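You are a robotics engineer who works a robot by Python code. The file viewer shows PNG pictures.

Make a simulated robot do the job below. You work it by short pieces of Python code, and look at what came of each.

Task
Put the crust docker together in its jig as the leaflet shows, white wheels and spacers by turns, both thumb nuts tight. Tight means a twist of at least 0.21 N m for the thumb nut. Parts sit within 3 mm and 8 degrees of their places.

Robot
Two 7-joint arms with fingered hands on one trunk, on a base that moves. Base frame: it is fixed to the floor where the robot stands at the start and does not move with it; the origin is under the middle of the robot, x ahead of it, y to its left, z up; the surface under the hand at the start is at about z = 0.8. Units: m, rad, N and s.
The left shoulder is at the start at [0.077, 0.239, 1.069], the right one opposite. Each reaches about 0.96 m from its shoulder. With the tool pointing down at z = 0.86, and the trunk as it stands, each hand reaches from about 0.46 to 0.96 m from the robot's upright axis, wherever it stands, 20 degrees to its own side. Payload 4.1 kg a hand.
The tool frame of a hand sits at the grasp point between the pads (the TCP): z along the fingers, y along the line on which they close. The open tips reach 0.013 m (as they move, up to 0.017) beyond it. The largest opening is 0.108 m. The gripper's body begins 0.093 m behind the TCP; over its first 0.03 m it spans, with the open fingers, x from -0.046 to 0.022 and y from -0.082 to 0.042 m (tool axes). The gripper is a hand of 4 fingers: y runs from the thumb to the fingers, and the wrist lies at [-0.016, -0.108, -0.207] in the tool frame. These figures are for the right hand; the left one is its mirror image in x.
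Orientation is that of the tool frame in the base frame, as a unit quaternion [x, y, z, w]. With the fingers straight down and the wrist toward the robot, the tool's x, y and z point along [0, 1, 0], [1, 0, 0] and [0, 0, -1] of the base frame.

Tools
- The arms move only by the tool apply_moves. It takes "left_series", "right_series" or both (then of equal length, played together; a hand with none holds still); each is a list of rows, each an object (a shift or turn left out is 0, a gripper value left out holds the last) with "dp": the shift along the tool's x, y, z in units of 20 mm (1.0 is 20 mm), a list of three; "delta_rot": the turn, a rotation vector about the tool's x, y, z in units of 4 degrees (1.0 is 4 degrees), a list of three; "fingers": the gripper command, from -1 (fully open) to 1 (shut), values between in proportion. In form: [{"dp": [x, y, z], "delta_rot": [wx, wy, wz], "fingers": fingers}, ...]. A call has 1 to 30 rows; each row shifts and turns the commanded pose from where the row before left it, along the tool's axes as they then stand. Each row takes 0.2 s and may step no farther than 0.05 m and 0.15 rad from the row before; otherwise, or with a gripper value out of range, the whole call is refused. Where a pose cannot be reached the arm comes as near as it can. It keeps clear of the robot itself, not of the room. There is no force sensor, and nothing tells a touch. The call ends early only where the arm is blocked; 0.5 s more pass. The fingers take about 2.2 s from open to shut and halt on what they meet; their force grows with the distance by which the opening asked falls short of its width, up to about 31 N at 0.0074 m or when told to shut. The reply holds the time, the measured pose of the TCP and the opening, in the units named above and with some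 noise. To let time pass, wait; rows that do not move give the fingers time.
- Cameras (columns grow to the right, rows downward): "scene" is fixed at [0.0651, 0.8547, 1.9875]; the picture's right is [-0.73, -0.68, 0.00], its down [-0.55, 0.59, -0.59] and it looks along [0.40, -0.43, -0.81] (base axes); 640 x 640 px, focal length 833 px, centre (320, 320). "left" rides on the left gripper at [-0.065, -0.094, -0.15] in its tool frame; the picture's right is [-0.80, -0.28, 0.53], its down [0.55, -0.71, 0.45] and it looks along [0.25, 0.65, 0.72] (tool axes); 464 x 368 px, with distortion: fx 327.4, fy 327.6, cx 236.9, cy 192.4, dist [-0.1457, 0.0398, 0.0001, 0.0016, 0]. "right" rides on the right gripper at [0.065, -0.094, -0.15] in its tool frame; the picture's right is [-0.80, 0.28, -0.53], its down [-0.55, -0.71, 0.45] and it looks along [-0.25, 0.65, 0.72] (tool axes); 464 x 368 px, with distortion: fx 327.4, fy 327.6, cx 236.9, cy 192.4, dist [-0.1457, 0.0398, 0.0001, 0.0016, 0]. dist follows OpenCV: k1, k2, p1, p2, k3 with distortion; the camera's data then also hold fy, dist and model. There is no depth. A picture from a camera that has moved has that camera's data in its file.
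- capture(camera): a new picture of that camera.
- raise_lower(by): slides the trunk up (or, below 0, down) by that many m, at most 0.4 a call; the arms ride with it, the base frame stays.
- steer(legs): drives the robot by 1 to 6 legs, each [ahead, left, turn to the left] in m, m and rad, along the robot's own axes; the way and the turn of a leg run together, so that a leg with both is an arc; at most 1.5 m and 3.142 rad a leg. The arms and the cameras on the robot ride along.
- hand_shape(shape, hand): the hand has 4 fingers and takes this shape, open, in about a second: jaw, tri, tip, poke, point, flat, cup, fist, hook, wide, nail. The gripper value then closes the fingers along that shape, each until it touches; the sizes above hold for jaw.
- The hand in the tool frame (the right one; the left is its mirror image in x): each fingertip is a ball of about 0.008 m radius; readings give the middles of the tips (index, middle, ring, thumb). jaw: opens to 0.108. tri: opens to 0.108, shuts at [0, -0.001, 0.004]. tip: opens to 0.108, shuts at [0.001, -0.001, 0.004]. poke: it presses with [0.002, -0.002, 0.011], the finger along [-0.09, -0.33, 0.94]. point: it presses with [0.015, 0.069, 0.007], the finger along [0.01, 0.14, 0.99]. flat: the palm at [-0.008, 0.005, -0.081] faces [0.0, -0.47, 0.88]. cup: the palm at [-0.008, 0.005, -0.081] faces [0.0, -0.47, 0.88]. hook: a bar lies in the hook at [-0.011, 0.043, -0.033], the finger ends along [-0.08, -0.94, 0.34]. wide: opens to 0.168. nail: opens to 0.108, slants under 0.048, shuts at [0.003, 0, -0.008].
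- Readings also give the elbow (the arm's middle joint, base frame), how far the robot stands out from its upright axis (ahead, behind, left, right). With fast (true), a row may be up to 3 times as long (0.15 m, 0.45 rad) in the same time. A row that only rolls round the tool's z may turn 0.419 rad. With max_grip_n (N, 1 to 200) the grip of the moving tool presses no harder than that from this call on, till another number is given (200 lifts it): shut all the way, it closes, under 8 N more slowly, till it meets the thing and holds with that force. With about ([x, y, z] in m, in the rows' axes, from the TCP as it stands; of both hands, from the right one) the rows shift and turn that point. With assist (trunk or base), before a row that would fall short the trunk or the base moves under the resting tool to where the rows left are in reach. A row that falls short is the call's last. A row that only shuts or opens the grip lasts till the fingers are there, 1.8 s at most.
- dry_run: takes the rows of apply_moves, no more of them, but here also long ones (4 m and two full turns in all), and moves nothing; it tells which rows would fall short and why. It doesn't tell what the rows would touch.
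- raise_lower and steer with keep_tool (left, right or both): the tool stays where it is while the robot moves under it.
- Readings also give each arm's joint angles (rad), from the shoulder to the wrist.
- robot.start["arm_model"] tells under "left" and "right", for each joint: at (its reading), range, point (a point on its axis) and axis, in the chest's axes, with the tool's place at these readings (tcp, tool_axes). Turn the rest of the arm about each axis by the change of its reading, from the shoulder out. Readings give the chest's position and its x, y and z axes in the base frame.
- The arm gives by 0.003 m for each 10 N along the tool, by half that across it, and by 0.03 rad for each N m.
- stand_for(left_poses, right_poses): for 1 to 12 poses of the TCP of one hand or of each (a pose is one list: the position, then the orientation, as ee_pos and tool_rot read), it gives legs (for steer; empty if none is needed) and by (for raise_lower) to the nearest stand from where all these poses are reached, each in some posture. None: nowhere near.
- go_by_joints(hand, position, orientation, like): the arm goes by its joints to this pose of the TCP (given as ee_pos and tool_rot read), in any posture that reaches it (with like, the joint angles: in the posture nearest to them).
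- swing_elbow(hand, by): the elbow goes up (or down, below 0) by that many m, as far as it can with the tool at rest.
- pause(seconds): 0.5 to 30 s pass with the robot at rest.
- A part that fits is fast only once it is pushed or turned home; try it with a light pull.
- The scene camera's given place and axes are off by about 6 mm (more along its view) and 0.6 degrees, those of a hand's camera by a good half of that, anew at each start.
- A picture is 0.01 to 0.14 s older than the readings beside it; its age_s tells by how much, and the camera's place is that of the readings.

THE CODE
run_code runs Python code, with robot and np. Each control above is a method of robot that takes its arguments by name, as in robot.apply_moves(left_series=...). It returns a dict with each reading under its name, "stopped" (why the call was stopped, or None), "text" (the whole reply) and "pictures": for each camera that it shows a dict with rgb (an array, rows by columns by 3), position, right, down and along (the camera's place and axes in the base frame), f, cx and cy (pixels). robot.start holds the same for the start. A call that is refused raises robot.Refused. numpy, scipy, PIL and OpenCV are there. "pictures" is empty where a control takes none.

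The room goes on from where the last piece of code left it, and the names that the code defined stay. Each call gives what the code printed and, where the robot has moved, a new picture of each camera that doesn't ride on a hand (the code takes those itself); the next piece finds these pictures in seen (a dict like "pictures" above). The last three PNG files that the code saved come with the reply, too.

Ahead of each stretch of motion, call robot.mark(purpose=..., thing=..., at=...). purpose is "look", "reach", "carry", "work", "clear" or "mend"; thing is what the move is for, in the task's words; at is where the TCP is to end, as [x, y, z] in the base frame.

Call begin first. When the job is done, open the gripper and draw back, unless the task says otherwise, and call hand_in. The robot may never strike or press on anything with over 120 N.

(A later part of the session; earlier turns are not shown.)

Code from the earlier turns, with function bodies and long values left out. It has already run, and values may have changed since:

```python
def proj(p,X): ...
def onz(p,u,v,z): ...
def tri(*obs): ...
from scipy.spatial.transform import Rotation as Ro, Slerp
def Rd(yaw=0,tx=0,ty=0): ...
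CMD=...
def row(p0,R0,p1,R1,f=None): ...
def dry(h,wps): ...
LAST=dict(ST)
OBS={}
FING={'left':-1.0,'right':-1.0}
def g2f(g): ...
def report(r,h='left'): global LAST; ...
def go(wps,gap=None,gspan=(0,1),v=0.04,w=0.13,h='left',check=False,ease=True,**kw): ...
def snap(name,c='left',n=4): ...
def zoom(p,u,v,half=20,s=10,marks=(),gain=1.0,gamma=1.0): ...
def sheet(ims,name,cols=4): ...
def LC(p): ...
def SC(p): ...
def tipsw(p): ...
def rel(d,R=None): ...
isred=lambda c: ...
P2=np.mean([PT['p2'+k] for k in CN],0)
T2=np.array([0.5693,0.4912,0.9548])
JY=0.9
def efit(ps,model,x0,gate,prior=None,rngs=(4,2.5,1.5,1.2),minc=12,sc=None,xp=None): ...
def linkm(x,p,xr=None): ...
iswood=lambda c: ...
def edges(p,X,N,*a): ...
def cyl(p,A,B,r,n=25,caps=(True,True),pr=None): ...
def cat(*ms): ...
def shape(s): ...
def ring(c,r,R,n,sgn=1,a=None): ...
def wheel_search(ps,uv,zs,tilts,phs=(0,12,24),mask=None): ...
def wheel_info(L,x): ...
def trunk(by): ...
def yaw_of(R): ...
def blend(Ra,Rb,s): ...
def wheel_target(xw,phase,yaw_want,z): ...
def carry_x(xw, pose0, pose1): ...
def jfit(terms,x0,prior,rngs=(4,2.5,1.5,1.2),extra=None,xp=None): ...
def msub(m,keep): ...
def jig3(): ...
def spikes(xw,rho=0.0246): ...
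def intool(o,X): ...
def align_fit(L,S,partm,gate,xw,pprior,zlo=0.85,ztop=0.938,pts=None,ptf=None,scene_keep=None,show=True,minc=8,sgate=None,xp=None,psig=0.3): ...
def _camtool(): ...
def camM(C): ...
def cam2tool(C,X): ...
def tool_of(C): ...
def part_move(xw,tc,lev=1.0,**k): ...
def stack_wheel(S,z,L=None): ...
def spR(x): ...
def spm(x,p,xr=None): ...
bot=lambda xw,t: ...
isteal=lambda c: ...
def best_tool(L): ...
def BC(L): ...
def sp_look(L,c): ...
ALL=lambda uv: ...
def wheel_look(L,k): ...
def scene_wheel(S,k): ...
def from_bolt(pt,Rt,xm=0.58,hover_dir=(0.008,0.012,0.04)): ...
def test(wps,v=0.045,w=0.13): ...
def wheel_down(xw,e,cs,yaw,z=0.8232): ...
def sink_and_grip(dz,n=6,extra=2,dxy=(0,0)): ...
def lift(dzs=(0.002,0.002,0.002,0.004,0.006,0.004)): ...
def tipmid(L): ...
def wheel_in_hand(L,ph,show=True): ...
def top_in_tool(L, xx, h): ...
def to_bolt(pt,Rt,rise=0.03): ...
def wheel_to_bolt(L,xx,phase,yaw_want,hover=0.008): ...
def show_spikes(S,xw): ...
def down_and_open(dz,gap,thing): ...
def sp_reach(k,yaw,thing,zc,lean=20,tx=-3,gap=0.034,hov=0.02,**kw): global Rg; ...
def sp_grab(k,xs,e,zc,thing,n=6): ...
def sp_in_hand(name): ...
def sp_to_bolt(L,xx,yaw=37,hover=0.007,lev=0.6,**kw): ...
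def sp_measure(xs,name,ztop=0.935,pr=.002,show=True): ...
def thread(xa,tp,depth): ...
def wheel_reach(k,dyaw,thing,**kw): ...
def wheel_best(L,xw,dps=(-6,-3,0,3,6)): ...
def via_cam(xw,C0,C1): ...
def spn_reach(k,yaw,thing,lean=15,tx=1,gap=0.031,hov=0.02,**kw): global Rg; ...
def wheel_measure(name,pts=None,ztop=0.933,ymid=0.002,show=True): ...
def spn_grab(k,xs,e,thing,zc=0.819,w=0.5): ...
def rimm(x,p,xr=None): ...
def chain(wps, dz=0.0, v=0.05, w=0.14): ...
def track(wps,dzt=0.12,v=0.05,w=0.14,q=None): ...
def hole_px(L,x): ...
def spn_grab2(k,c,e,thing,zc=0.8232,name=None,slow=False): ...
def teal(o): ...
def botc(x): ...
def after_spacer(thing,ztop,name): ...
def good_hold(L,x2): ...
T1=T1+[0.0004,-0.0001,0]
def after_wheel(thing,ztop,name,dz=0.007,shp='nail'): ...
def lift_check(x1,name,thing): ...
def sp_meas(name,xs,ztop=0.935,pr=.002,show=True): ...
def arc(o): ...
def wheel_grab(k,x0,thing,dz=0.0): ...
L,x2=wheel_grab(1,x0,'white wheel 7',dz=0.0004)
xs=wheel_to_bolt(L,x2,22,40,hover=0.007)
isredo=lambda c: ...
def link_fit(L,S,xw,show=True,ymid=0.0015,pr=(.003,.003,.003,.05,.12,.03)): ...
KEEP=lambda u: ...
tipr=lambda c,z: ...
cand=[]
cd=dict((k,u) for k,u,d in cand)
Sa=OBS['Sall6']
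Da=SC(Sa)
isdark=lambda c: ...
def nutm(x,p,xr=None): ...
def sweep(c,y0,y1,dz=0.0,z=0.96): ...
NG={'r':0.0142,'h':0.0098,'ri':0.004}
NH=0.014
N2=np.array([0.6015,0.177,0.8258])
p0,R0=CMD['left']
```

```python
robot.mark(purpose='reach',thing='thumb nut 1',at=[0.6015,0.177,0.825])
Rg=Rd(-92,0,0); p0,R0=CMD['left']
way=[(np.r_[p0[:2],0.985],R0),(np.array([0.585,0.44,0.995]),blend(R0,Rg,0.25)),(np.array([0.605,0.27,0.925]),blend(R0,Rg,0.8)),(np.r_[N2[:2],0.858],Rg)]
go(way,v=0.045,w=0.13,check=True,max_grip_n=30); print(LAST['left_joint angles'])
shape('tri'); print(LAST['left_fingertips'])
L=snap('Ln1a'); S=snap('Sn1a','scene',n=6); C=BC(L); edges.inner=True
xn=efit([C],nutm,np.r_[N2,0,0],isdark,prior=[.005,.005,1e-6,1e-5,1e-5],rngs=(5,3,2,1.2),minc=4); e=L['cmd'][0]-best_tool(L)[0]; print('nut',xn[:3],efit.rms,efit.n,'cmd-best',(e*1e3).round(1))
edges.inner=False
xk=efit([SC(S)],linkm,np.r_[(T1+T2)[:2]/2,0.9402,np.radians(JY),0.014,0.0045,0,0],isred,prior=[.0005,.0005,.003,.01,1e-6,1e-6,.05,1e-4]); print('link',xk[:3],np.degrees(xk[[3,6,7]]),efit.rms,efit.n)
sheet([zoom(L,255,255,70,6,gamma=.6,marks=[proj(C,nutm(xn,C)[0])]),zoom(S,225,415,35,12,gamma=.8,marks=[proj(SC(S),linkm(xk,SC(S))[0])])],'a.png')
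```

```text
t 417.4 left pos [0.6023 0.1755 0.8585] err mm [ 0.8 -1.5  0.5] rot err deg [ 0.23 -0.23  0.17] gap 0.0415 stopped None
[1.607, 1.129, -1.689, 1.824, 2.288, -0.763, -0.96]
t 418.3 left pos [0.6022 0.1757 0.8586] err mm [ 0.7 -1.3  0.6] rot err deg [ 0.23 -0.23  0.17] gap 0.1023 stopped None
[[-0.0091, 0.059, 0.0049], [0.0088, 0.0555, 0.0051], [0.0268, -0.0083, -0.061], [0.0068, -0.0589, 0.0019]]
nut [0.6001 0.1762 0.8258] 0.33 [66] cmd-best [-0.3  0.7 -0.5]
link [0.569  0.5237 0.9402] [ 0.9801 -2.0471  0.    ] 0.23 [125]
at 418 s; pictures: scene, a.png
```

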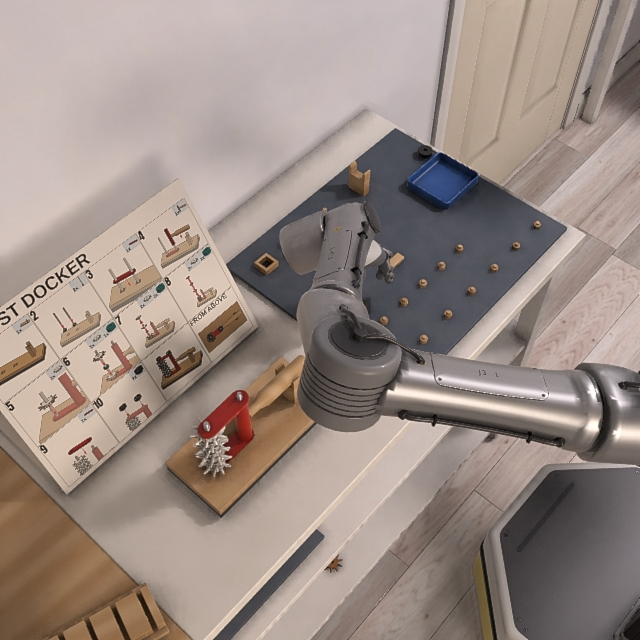

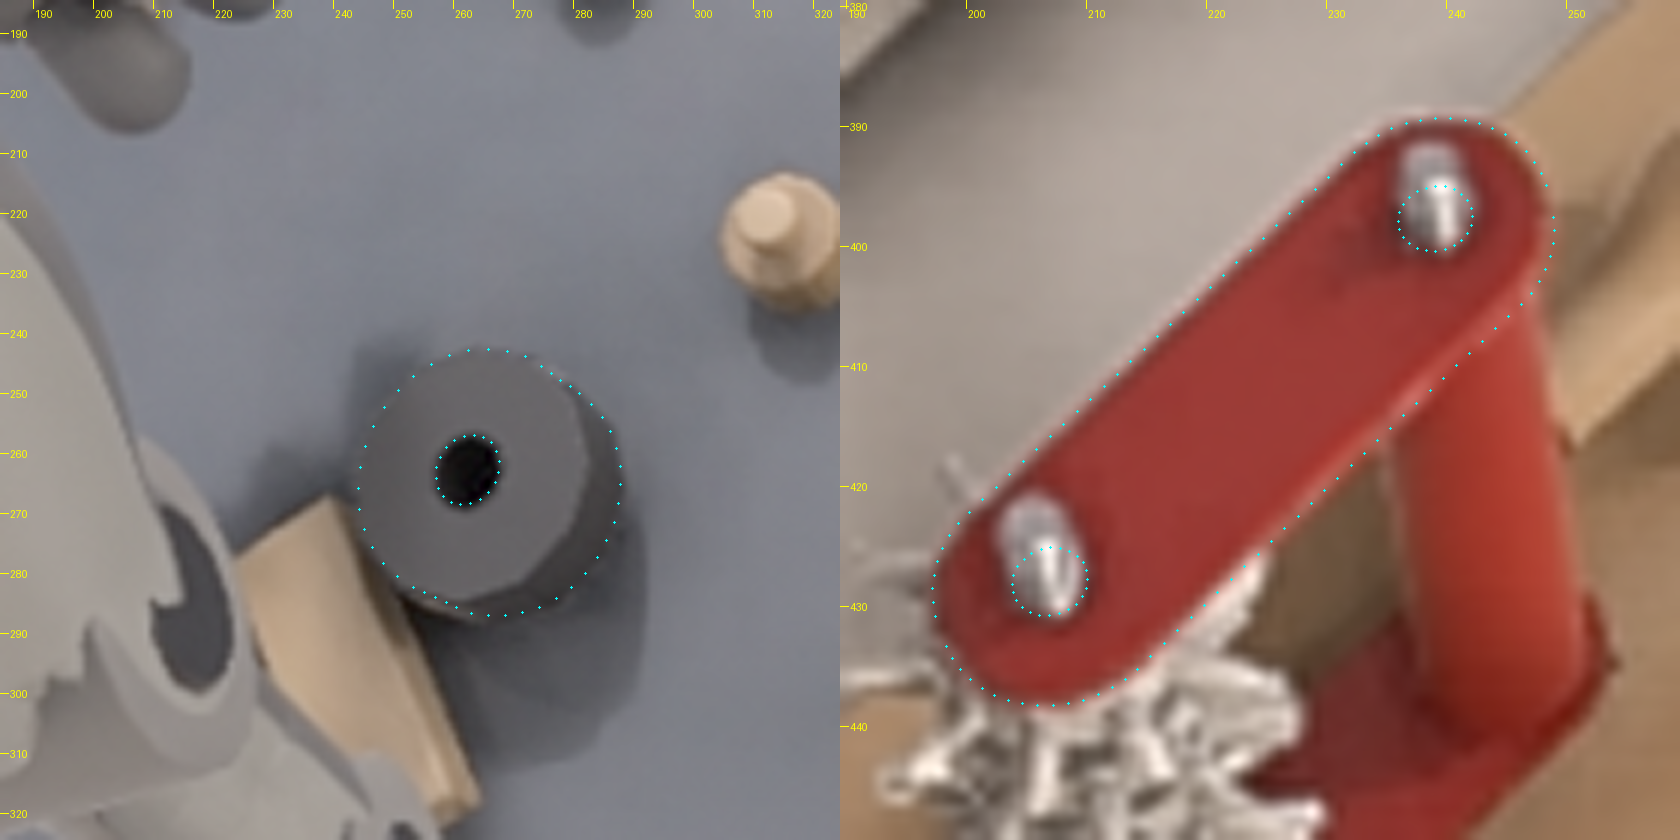

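```python
Rg=Rd(-92,-1,0); c=np.array([0.6004,0.1762]); e=np.array([-0.0004,0.0004,-0.0003])
pg=np.r_[c,0.8252]-Rg@np.array([0.0003,0.0006,0])+e
go([(pg+[0,0,0.014],Rg),(pg,Rg)],gap=0.040,gspan=(0,0.55),v=0.005)
L=snap('Ln1b'); C=BC(L); edges.inner=True; print(LAST['left_fingertips'])
x0=efit([C],nutm,np.r_[c,0.8258,0,0],isdark,prior=[.005,.005,1e-6,1e-5,1e-5],rngs=(5,3,2,1.2),minc=4); print('nut',x0[:3],efit.rms,efit.n,'in tool',(cam2tool(C,x0[:3])*1e3).round(1),'px',proj(C,x0[:3]))
sheet([zoom(L,232,250,55,8,gamma=.6,marks=[proj(C,nutm(x0,C)[0])]+list(proj(C,np.array(tipsw(L))[[0,1,3]])))],'a.png')
```

```text
t 420.4 left pos [0.6012 0.1777 0.8241] err mm [ 1.5  0.5 -0.8] rot err deg [ 0.19 -0.36  0.28] gap 0.037 stopped None
[[-0.01, 0.0268, 0.004], [0.0096, 0.0275, 0.0037], [0.0268, -0.0083, -0.061], [0.0019, -0.0269, 0.0035]]
nut [0.6005 0.1754 0.8258] 0.23 [64] in tool [-0.4  1.7 -1.5] px [232.5548 245.3555]
at 420 s; pictures: scene, a.png
```

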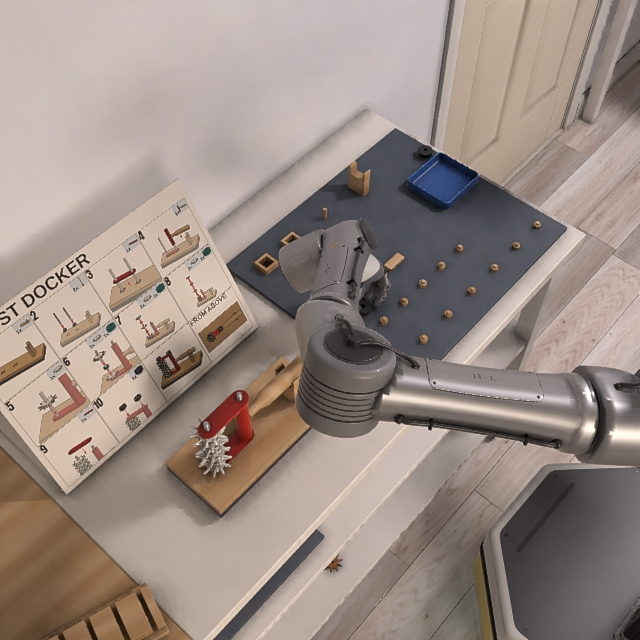

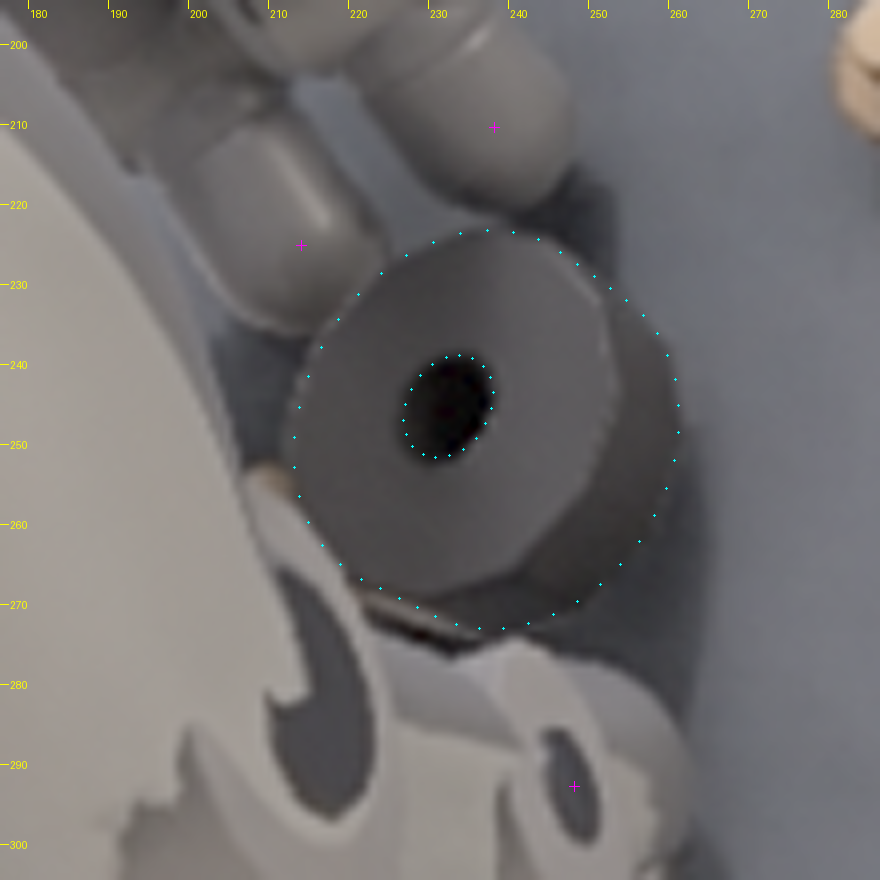

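```python
r=robot.apply_moves(left_series=[{'fingers':g2f(0.012)},{}],max_grip_n=12); FING['left']=g2f(0.012); report(r); print(r['left_fingertips'])
L1=snap('Ln1c'); C1=BC(L1)
x1=efit([C1],nutm,x0,isdark,prior=[.005,.005,1e-6,.05,.05],rngs=(3,2,1.2),minc=4); print('nut',x1[:3],np.degrees(x1[3:]),efit.rms,efit.n,'in tool',(cam2tool(C1,x1[:3])*1e3).round(1),'px',proj(C1,x1[:3]))
robot.mark(purpose='carry',thing='thumb nut 1',at=[0.5687,0.5563,0.965])
lift((0.004,0.008,0.012,0.008))
L=snap('Ln1d'); C=BC(L); xs=via_cam(x1,C1,C)
x2=efit([C],nutm,xs,isdark,prior=[.003,.003,.0005,.1,.1],rngs=(3,2,1.2),minc=4); print('nut',x2[:3],np.degrees(x2[3:]),efit.rms,efit.n,'in tool',(cam2tool(C,x2[:3])*1e3).round(1),'px',proj(C,x2[:3]),LAST['left_fingertips'])
sheet([zoom(L1,232,250,45,9,gamma=.6,marks=[proj(C1,nutm(x1,C1)[0])]),zoom(L,232,250,45,9,gamma=.6,marks=[proj(C,nutm(x2,C)[0])])],'a.png')
```

```text
t 421.9 left pos [0.6011 0.1778 0.8241] err mm [ 1.4  0.6 -0.8] rot err deg [ 0.19 -0.36  0.28] gap 0.0222 stopped None
[[-0.01, 0.019, 0.0051], [0.0102, 0.0203, 0.0043], [0.0271, -0.0062, -0.0669], [0.0007, -0.0192, 0.0028]]
nut [0.6005 0.1753 0.8258] [-0.6229 -0.7075] 0.23 [53] in tool [-0.4  1.9 -1.5] px [232.391  245.2351]
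t 423.2 left pos [0.6006 0.1785 0.857 ] err mm [0.9 1.3 0.1] rot err deg [ 0.19 -0.36  0.28] gap 0.0227 stopped None
  tips [-0.0104, 0.0191, 0.0047] [0.0007, -0.0192, 0.0028]
Traceback (most recent call last):
  File "code228", line 6, in <module>
    L=snap('Ln1d'); C=BC(L); xs=via_cam(x1,C1,C)
                                ~~~~~~~^^^^^^^^^
  File "code126", line 3, in via_cam
    return carry_x(xw,(C0['position'],np.eye(3)),(C1['position'],Q))
  File "code89", line 3, in carry_x
    Q=pose1[1]@pose0[1].T; c=pose1[0]+Q@(xw[:3]-pose0[0]); R=Q@partR(xw); n=R[:,2]
                                                               ~~~~~^^^^
  File "code68", line 4, in partR
    def partR(x): return Ro.from_rotvec([x[4],x[5],0]).as_matrix()@Ro.from_euler('z',x[3]).as_matrix()
                                              ~^^^
IndexError: index 5 is out of bounds for axis 0 with size 5
at 423 s; pictures: scene
```

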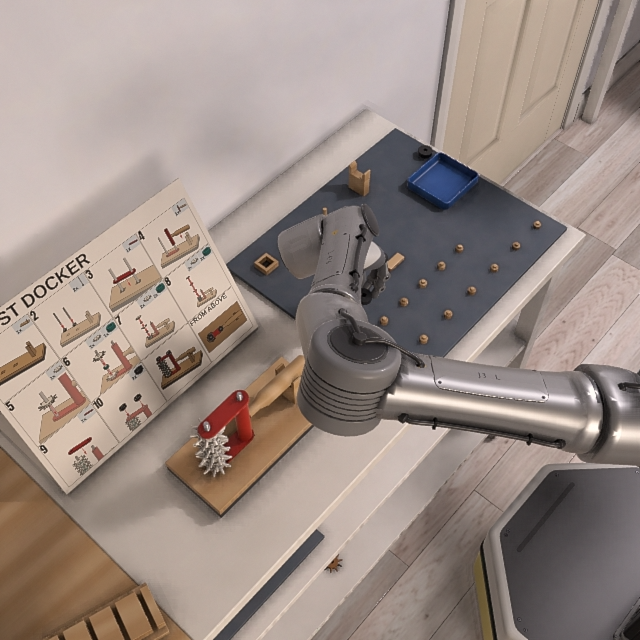

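```python
def via5(x,C0,C1):
    y=via_cam(np.r_[x[:3],0,x[3:5]],C0,C1); return np.r_[y[:3],y[4:6]]
xs=via5(x1,C1,C)
x2=efit([C],nutm,xs,isdark,prior=[.003,.003,.0005,.1,.1],rngs=(3,2,1.2),minc=4); print('nut',x2[:3],np.degrees(x2[3:]),efit.rms,efit.n,'in tool',(cam2tool(C,x2[:3])*1e3).round(1),'px',proj(C,x2[:3]),LAST['left_fingertips'])
sheet([zoom(L1,232,250,45,9,gamma=.6,marks=[proj(C1,nutm(x1,C1)[0])]),zoom(L,232,250,45,9,gamma=.6,marks=[proj(C,nutm(x2,C)[0])])],'a.png')
def circ3(t):
    t=np.array(t)[[0,1,3],:2]; A=2*(t[1:]-t[0]); b=(t[1:]**2).sum(1)-(t[0]**2).sum(); c=np.linalg.solve(A,b); return c,np.linalg.norm(t[0]-c)
print(circ3(LAST['left_fingertips']))
```

```text
nut [0.5988 0.1786 0.8619] [ 1.8727 -4.7018] 0.28 [56] in tool [-2.  -0.4 -5. ] px [232.4056 244.9825] [[-0.0104, 0.0191, 0.0047], [0.0106, 0.0191, 0.0037], [0.0267, -0.0037, -0.071], [0.0007, -0.0192, 0.0028]]
(array([0.0001, 0.0014]), np.float64(0.020593337846874928))
at 423 s; pictures: a.png
```

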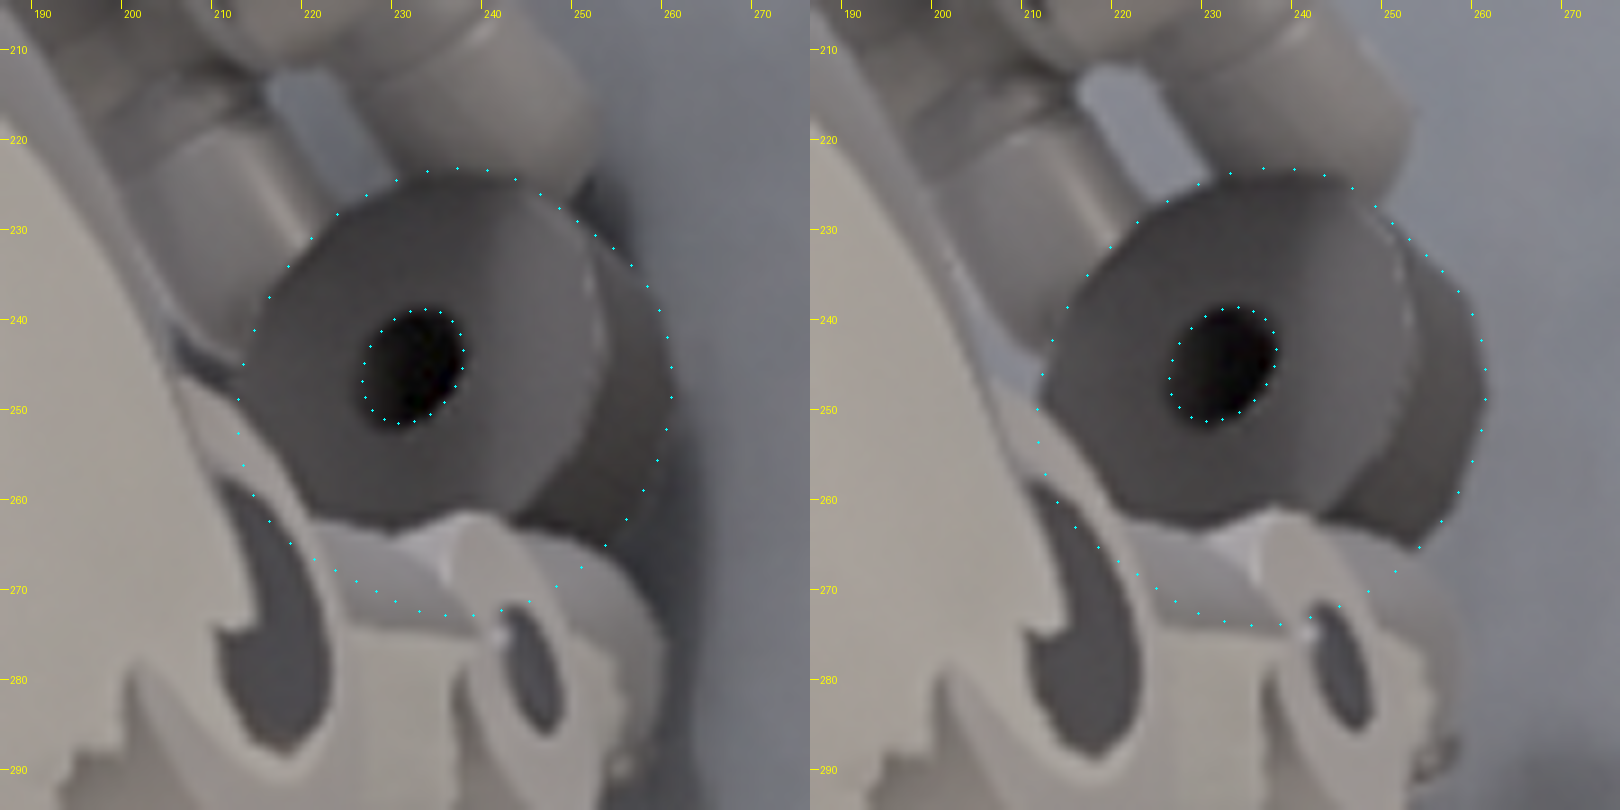

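```python
XN=np.array([-0.0003,0.0017,-0.0018])
Rt=Rd(52,-1,0); tc=T1+[0,0,NH+0.006]; pt=tc-Rt@XN+np.array([-0.0003,-0.0003,0.0002]); p0,R0=CMD['left']
way=[(p0+[0,0.01,0.03],blend(R0,Rt,0.08)),(np.array([0.59,0.31,0.965]),blend(R0,Rt,0.48)),(pt+[0.002,-0.085,0.022],blend(R0,Rt,0.85)),(pt+[0,-0.012,0.010],Rt),(pt,Rt)]
go(way,v=0.04,w=0.135,check=True); print(LAST['left_joint angles'],LAST['left_fingertips'],circ3(LAST['left_fingertips']))
L=snap('Ln1e'); S=snap('Sn1e','scene'); C=BC(L); xs=np.r_[tc,0,0]; XK=xk.copy()
sheet([zoom(L,260,260,70,6,gamma=.6,marks=[proj(C,nutm(xs,C)[0]),proj(C,linkm(XK,C)[0])]+list(proj(C,np.vstack([T1,T2])))),zoom(S,212,418,30,14,gamma=.6,marks=[proj(SC(S),nutm(xs,SC(S))[0])])],'a.png')
```

```text
t 427.9 left pos [0.5694 0.5548 0.9743] err mm [ 2.3 -0.1  1.1] rot err deg [ 0.04 -0.15  0.08] gap 0.0219 stopped None
[1.955, 1.747, -2.136, 2.098, 1.063, -1.237, 1.733] [[-0.0091, 0.0188, 0.0057], [0.0106, 0.0191, 0.0037], [0.0267, -0.0037, -0.071], [0.0007, -0.0192, 0.0028]] (array([0.001 , 0.0011]), np.float64(0.020349033068594976))
at 428 s; pictures: scene, a.png
```

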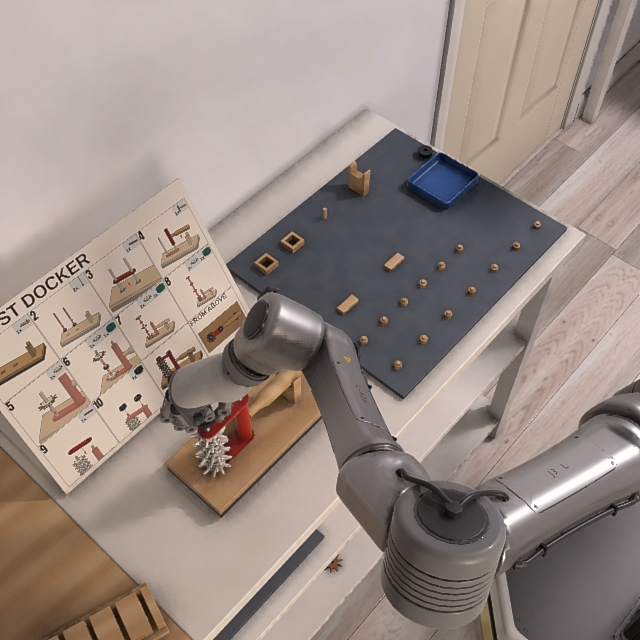

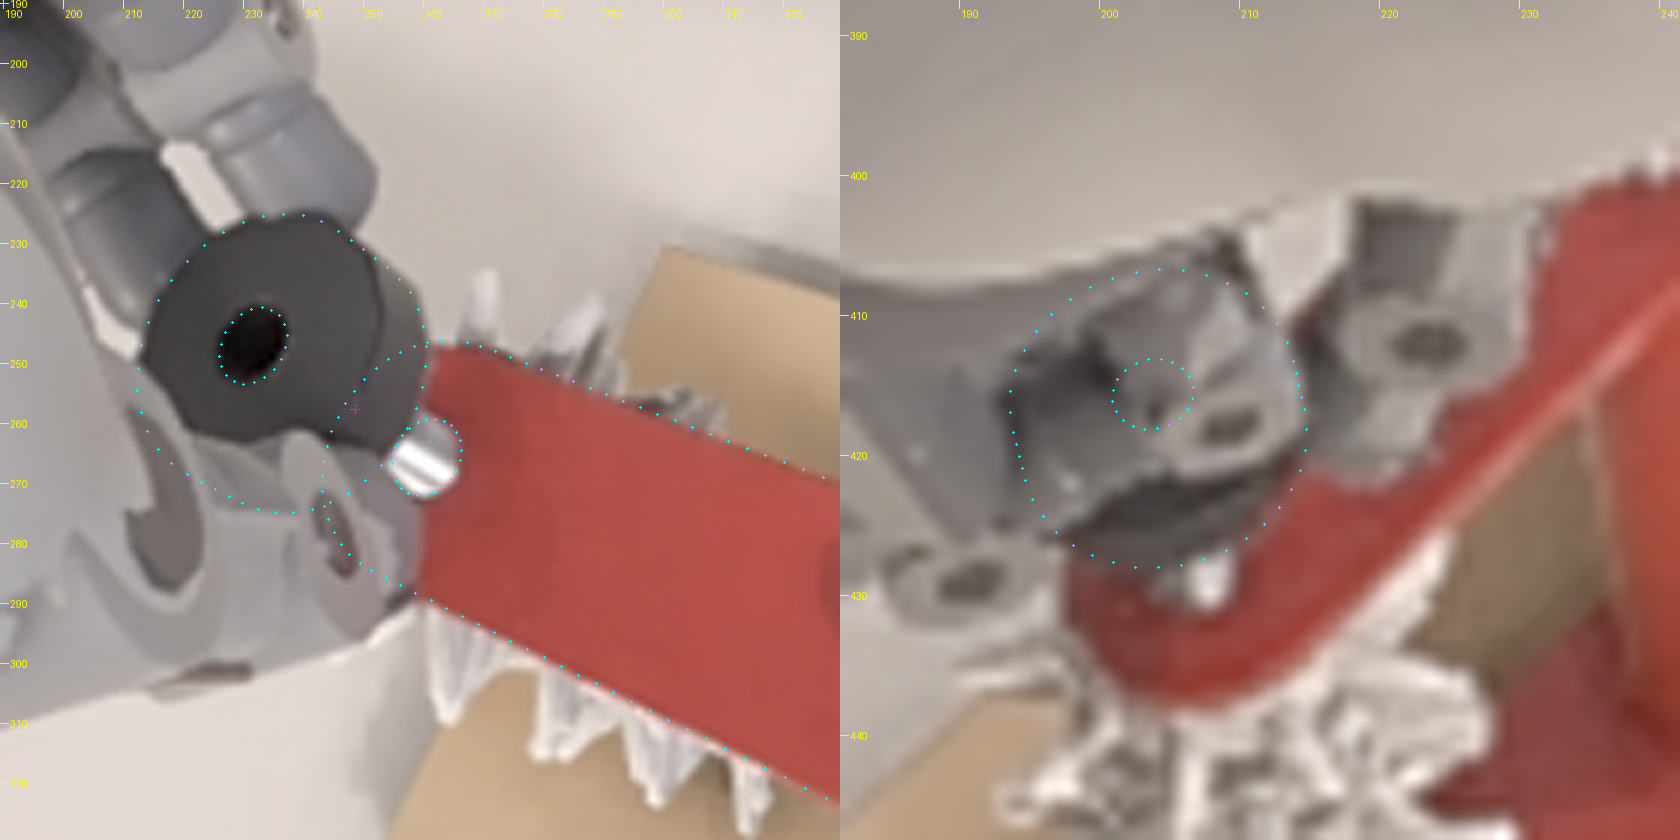

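```python
notred=lambda c:(c.max(-1)<125)&(c[...,0]<1.35*c[...,1])
def nut_fit(L,S,xw,T,keepf,show=True,ypr=(0.0022,0.001),link_keep=None,nut_keep=None):
    n=5; D=SC(S)
    def camf(x):
        C=LC(L); q=dict(C); Q=Ro.from_rotvec(x[n+3:n+6]).as_matrix(); t=np.array(L['rd']['left_ee_pos'])
        q['position']=t+Q@(C['position']-t)+x[n:n+3]
        for k in('right','down','along'): q[k]=Q@C[k]
        return q
    J=jig3(); lk_=lambda x:XK+np.r_[x[n+6:n+8],0,0,0,0,0,0]
    lkeep=np.ones(156,bool); lkeep[48:96]=False
    tube=lambda x,p:cyl(p,np.r_[P2[:2],0.895],np.r_[T2[:2],0.925],0.011,n=14,caps=(False,False))
    keep=keepf(proj(D,nutm(xw,D)[0])); C0=BC(L); u=proj(C0,nutm(xw,C0)[0]); nk=(u[:,1]<260)&(u[:,0]>213)
    terms=[(camf,lambda x,p:msub(nutm(x[:n],p),nk),notred,6,0.4),(camf,lambda x,p:msub(linkm(lk_(x),p),lkeep),isredo,10,0.3),(camf,lambda x,p:J,iswood,10,0.4),(camf,tube,isred,10,0.8),(lambda x:D,lambda x,p:msub(nutm(x[:n],p),keep),notred,6,0.3)]
    ex=lambda x:np.array([(cam2tool(camf(x),x[:3])[1]-ypr[0])/ypr[1]])
    x=jfit(terms,np.r_[xw,np.zeros(8)],[.003,.003,.003,.02,.02]+[.0012]*3+[.004]*3+[.0004]*2,extra=ex,rngs=(3,2,1.5,1.2))
    C=camf(x); b=x[:3]-spR(x[:5])[:,2]*NH
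    print('nut',x[:3],np.degrees(x[3:5]).round(1),'cam',(x[n:n+3]*1e3).round(1),np.degrees(x[n+3:n+6]).round(2),'link',(x[n+6:]*1e3).round(1),jfit.n,jfit.rms,'in tool',(cam2tool(C,x[:3])*1e3).round(1))
    print('  top-tip',((x[:3]-T)*1e3).round(1),'bottom-tip',((b-T)*1e3).round(1),'sd',(np.sqrt(np.diag(jfit.cov))[:3]*1e3).round(2))
    if show:
        mk=lambda p,idx:[proj(p,terms[i][1](x,p)[0]) for i in idx]
        rod=cyl(C,np.r_[T[:2],0.94],T,0.004,n=8)[0]
        sheet([zoom(L,250,255,45,9,gamma=.6,marks=mk(C,[0,1,2,3])+[proj(C,rod)]),zoom(S,*(proj(D,T)+[0,-2]),16,25,gamma=.6,marks=mk(D,[4])+[proj(D,T)])],'a.png')
    nut_fit.C=C
    return x[:5]
kf=lambda u:(u[:,1]>421.5)&(u[:,0]>197.5)
xa=nut_fit(L,S,xs,T1,kf,ypr=(0.0022,0.01),show=False)
xa=nut_fit(L,S,xs,T1,kf)
```

```text
nut [0.5695 0.5569 0.9742] [ 0.2 -0.2] cam [ 0.5 -0.2 -0.3] [ 0.01 -0.23 -0.22] link [0.3 0.1] [48, 72, 58, 19, 9] [0.22, 0.16, 0.14, 0.48, 0.09] in tool [ 0.4  1.6 -1.3]
  top-tip [ 0.8  0.6 19.4] bottom-tip [0.9 0.6 5.4] sd [0.32 0.37 0.5 ]
nut [0.5696 0.5569 0.9742] [ 0.3 -0.2] cam [ 0.5 -0.2 -0.3] [ 0.02 -0.22 -0.23] link [0.3 0.2] [48, 72, 58, 19, 9] [0.22, 0.19, 0.15, 0.46, 0.08] in tool [ 0.4  1.7 -1.2]
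  top-tip [ 0.9  0.6 19.4] bottom-tip [0.9 0.6 5.4] sd [0.32 0.37 0.5 ]
at 428 s; pictures: a.png
```

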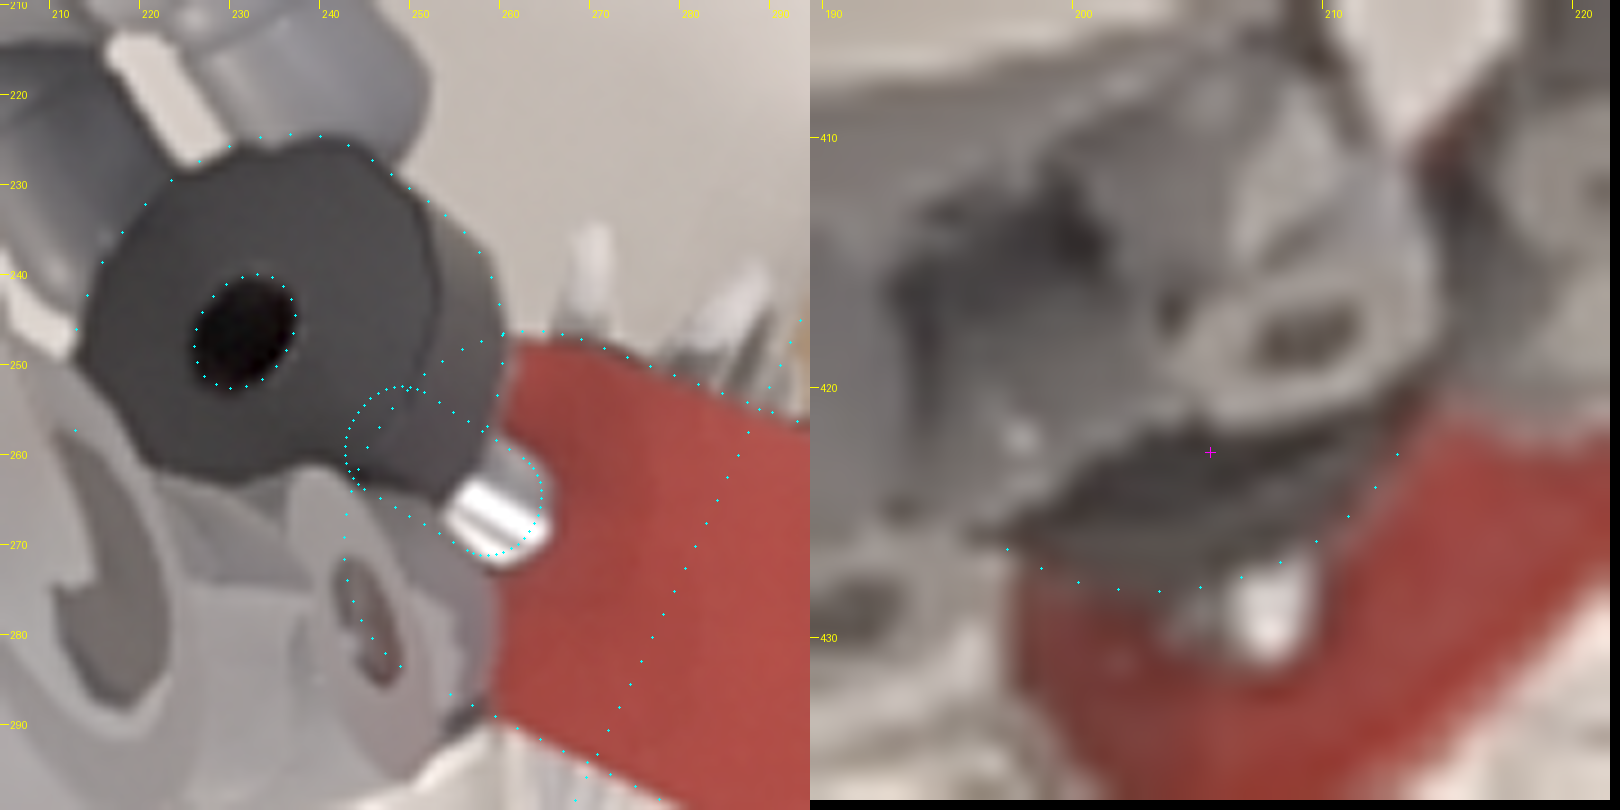

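```python
d=np.array([-0.0007,-0.0005,-0.0042]); go([rel(d)],v=0.005)
L=snap('Ln1f'); S=snap('Sn1f','scene'); xs=xa+np.r_[d,0,0]
kf=lambda u:(u[:,1]>423)&(u[:,0]>198)
xa=nut_fit(L,S,xs,T1,kf)
```

```text
t 428.8 left pos [0.5664 0.5532 0.9688] err mm [-0.  -1.2 -0.2] rot err deg [ 0.22 -0.34 -0.07] gap 0.0213 stopped None
nut [0.569  0.556  0.9699] [ 0.7 -0.5] cam [ 1.3 -0.9 -1. ] [-0.03 -0.37 -0.31] link [0.3 0.2] [49, 67, 61, 17, 11] [0.22, 0.2, 0.13, 0.64, 0.14] in tool [ 0.7  1.9 -0.6]
  top-tip [ 0.3 -0.3 15.1] bottom-tip [ 0.4 -0.1  1.1] sd [0.3  0.39 0.52]
at 429 s; pictures: scene, a.png
```

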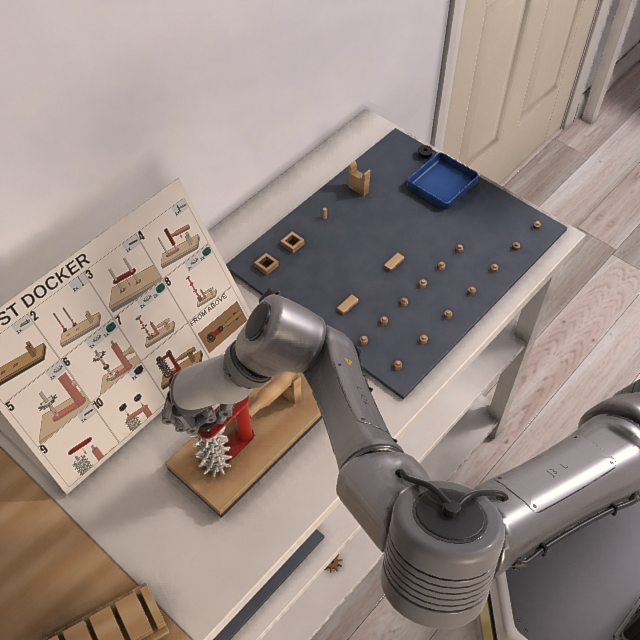

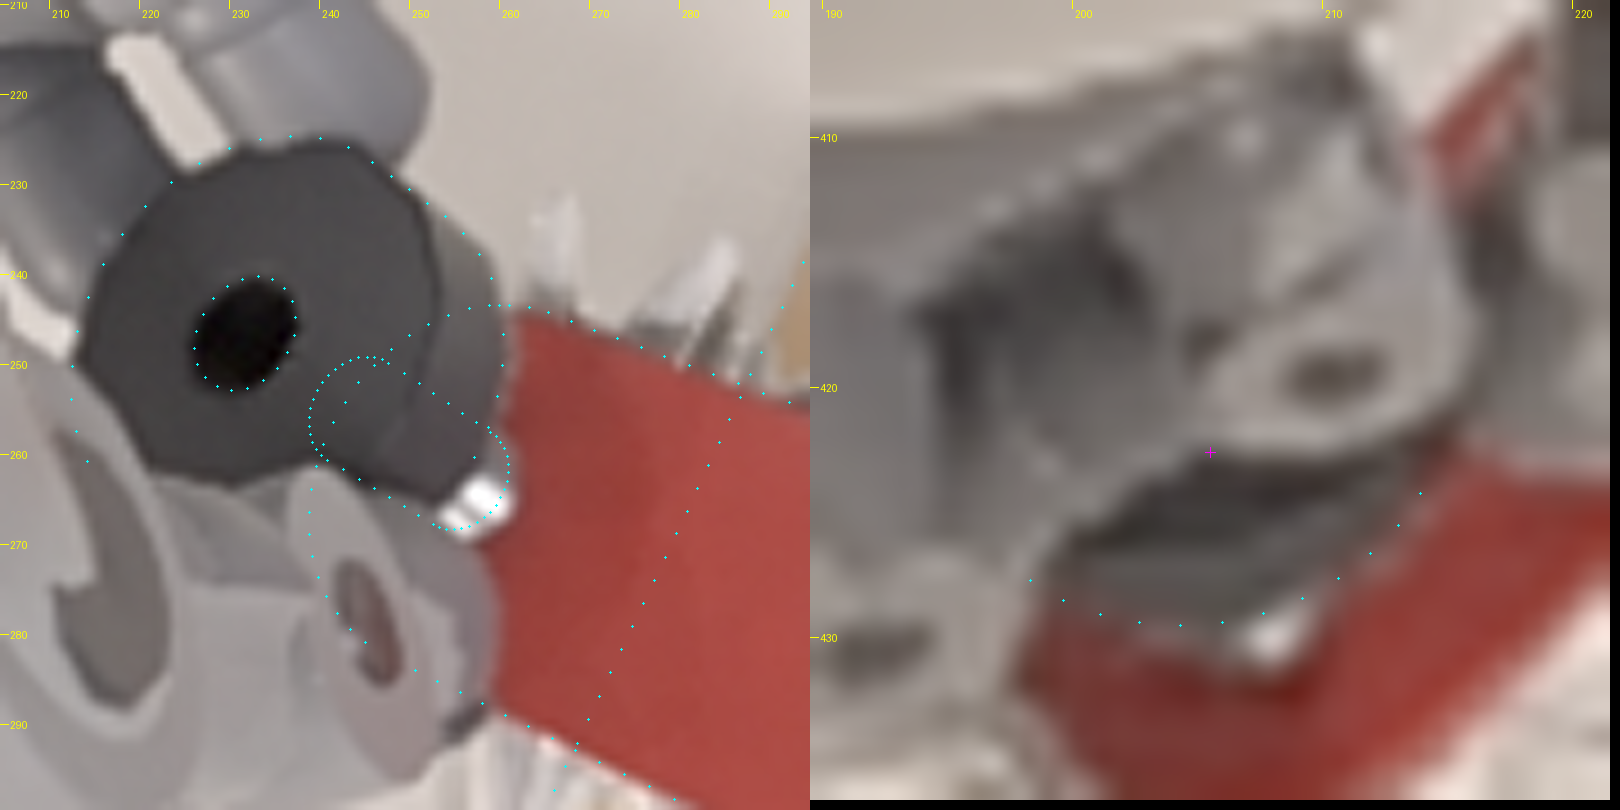

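```python
p0,R0=CMD['left']; rows=[]; dsum=np.zeros(3)
for s in [[-0.0002,0.0002,-0.0012],[0,0,-0.0018],[0,0,-0.002]]:
    p=p0+np.array(s); rows.append(row(p0,R0,p,R0)); p0=p; dsum+=s
r=robot.apply_moves(left_series=rows); CMD['left']=[p0,R0]; report(r); print(r['left_fingertips'])
L=snap('Ln1g'); S=snap('Sn1g','scene'); xs=xa+np.r_[dsum,0,0]
kf=lambda u:(u[:,1]>424.5)&(u[:,0]>198.5)
xb=nut_fit(L,S,xs,T1,kf); print(proj(nut_fit.C,xb[:3]))
```

```text
t 430.6 left pos [0.5657 0.5531 0.9653] err mm [-0.5 -1.5  1.3] rot err deg [ 0.11 -0.3   0.19] gap 0.0223 stopped None
[[-0.0101, 0.0181, 0.0035], [0.0106, 0.0191, 0.0037], [0.0267, -0.0037, -0.071], [0.0007, -0.0192, 0.0028]]
nut [0.5685 0.5554 0.9647] [ 1.  -1.1] cam [ 0.4 -0.4 -0.6] [-0.11 -0.43 -0.26] link [0.2 0.1] [47, 65, 62, 15, 10] [0.29, 0.17, 0.13, 0.3, 0.39] in tool [ 0.5  1.6 -0.8]
  top-tip [-0.2 -0.9  9.9] bottom-tip [ 0.  -0.7 -4.1] sd [0.33 0.47 0.58]
[231.9137 246.6605]
at 431 s; pictures: scene, a.png
```

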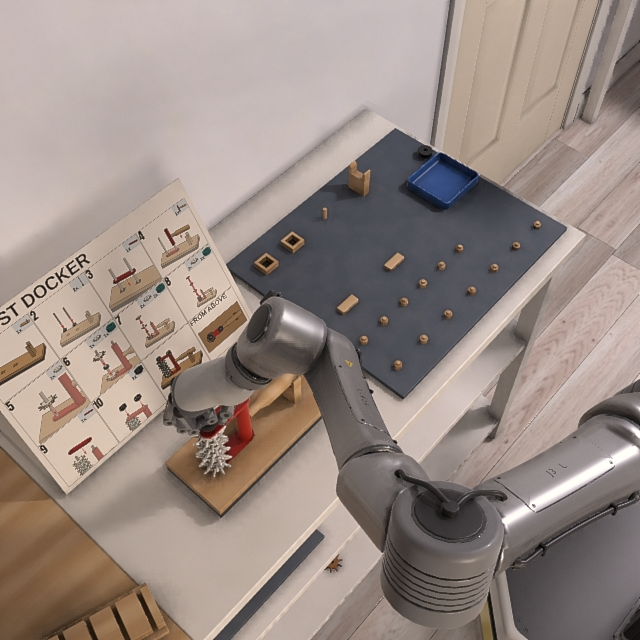

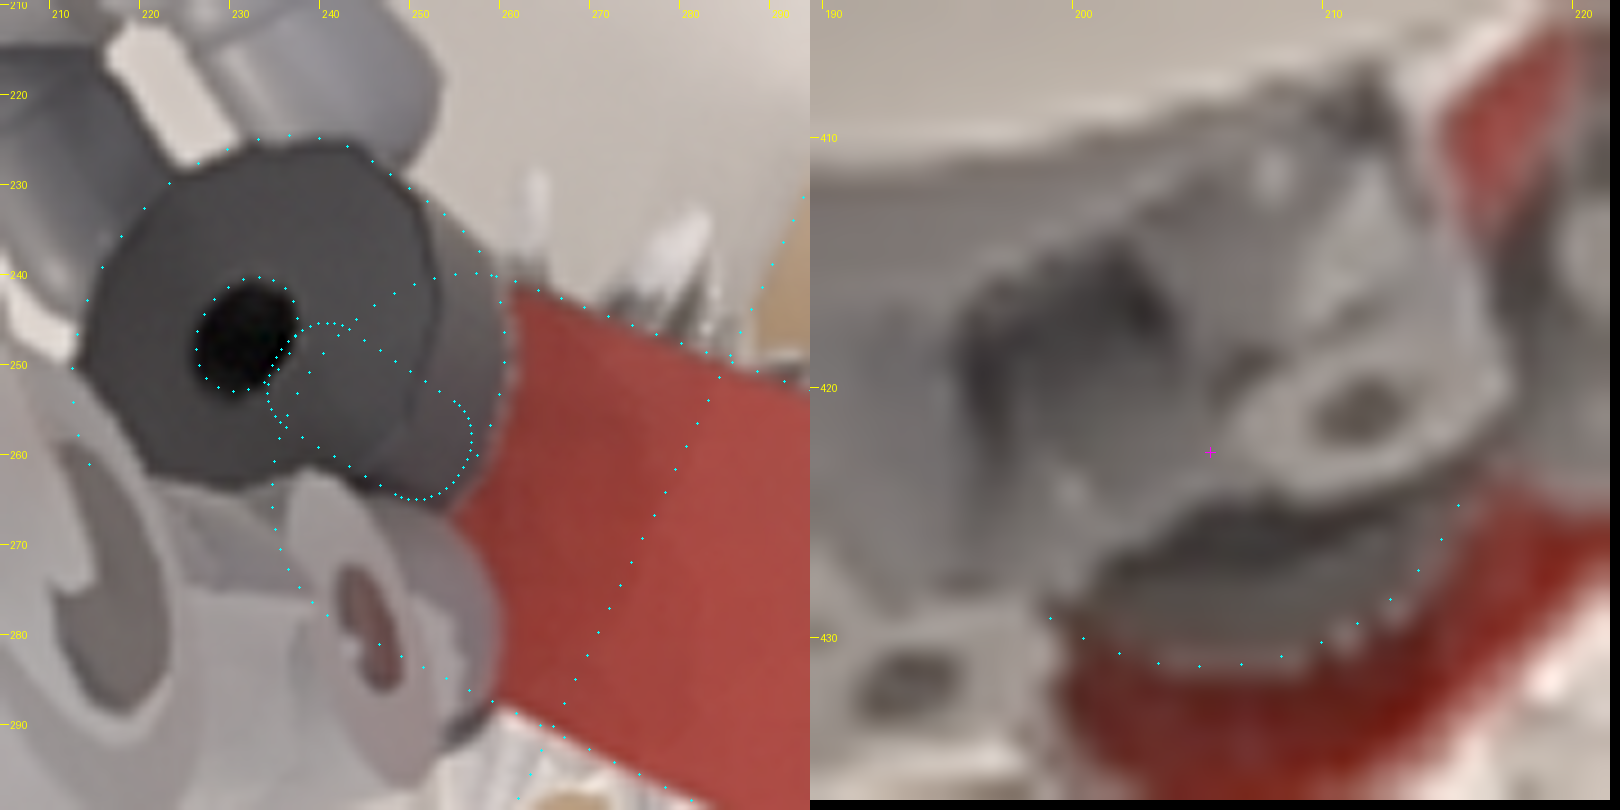

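```python
XN=np.array([0.0005,0.0016,0.0])
def roll_rows(ax,yaws,zs,gaps=None):
    # ax: xy of the roll axis in the command frame; tool z kept vertical
    p0,R0=CMD['left']; rows=[]
    for i,(y,z) in enumerate(zip(yaws,zs)):
        R=Rd(y); p=np.r_[ax,z]-R@XN; rw=row(p0,R0,p,R,None if gaps is None or gaps[i] is None else g2f(gaps[i]))
        if np.hypot(*rw['delta_rot'][:2])<1e-3: rw['delta_rot'][0]=rw['delta_rot'][1]=0.0
        rows.append(rw); p0,R0=p,R
    return rows,[p0,R0]
def ramp(a,b,step):
    n=max(2,int(np.ceil(abs(b-a)/step+1))); w=np.ones(n); w[0]=w[-1]=0.5; return np.cumsum(w)/w.sum()
def roll(ax,y1,z1,step=8,gap=None,**kw):
    y0=YAW[0]; z0=CMD['left'][0][2]; s=ramp(y0,y1,step)
    rows,end=roll_rows(ax,y0+(y1-y0)*s,z0+(z1-z0)*s,None if gap is None else [gap]*len(s))
    d=robot.dry_run(left_series=rows)['text']; assert 'every row is in reach' in d,d
    r=robot.apply_moves(left_series=rows,**kw); CMD['left']=end; YAW[0]=y1
    if gap is not None: FING['left']=g2f(gap)
    report(r); print('  ',r['left_fingertips'],r['left_joint angles'])
    if r['stopped']: print(r['text']); raise RuntimeError('stopped')
YAW=[yaw_of(CMD['left'][1])]
AX=(CMD['left'][0]+CMD['left'][1]@XN)[:2]+[0.0001,0.0005]; print(AX,YAW)
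robot.mark(purpose='work',thing='thumb nut 1',at=list(CMD['left'][0]-[0,0,0.0015]))
roll(AX,-120,CMD['left'][0][2]-0.0015,step=8)
L=snap('Ln1h'); S=snap('Sn1h','scene'); C=BC(L)
sheet([zoom(L,240,255,70,6,gamma=.6,marks=[proj(C,linkm(XK,C)[0])]),zoom(S,212,418,30,14,gamma=.6)],'a.png')
```

```text
[0.5669 0.5566] [np.float64(52.0)]
t 436.5 left pos [0.5669 0.558  0.9619] err mm [-0.4 -0.3 -0.6] rot err deg [-0.17 -0.19  0.09] gap 0.0214 stopped None
   [[-0.0101, 0.0181, 0.0035], [0.0106, 0.0191, 0.0037], [0.0267, -0.0037, -0.071], [0.0007, -0.0192, 0.0028]] [1.639, 1.339, -1.782, 0.984, 2.524, -1.848, -2.133]
at 436 s; pictures: scene, a.png
```

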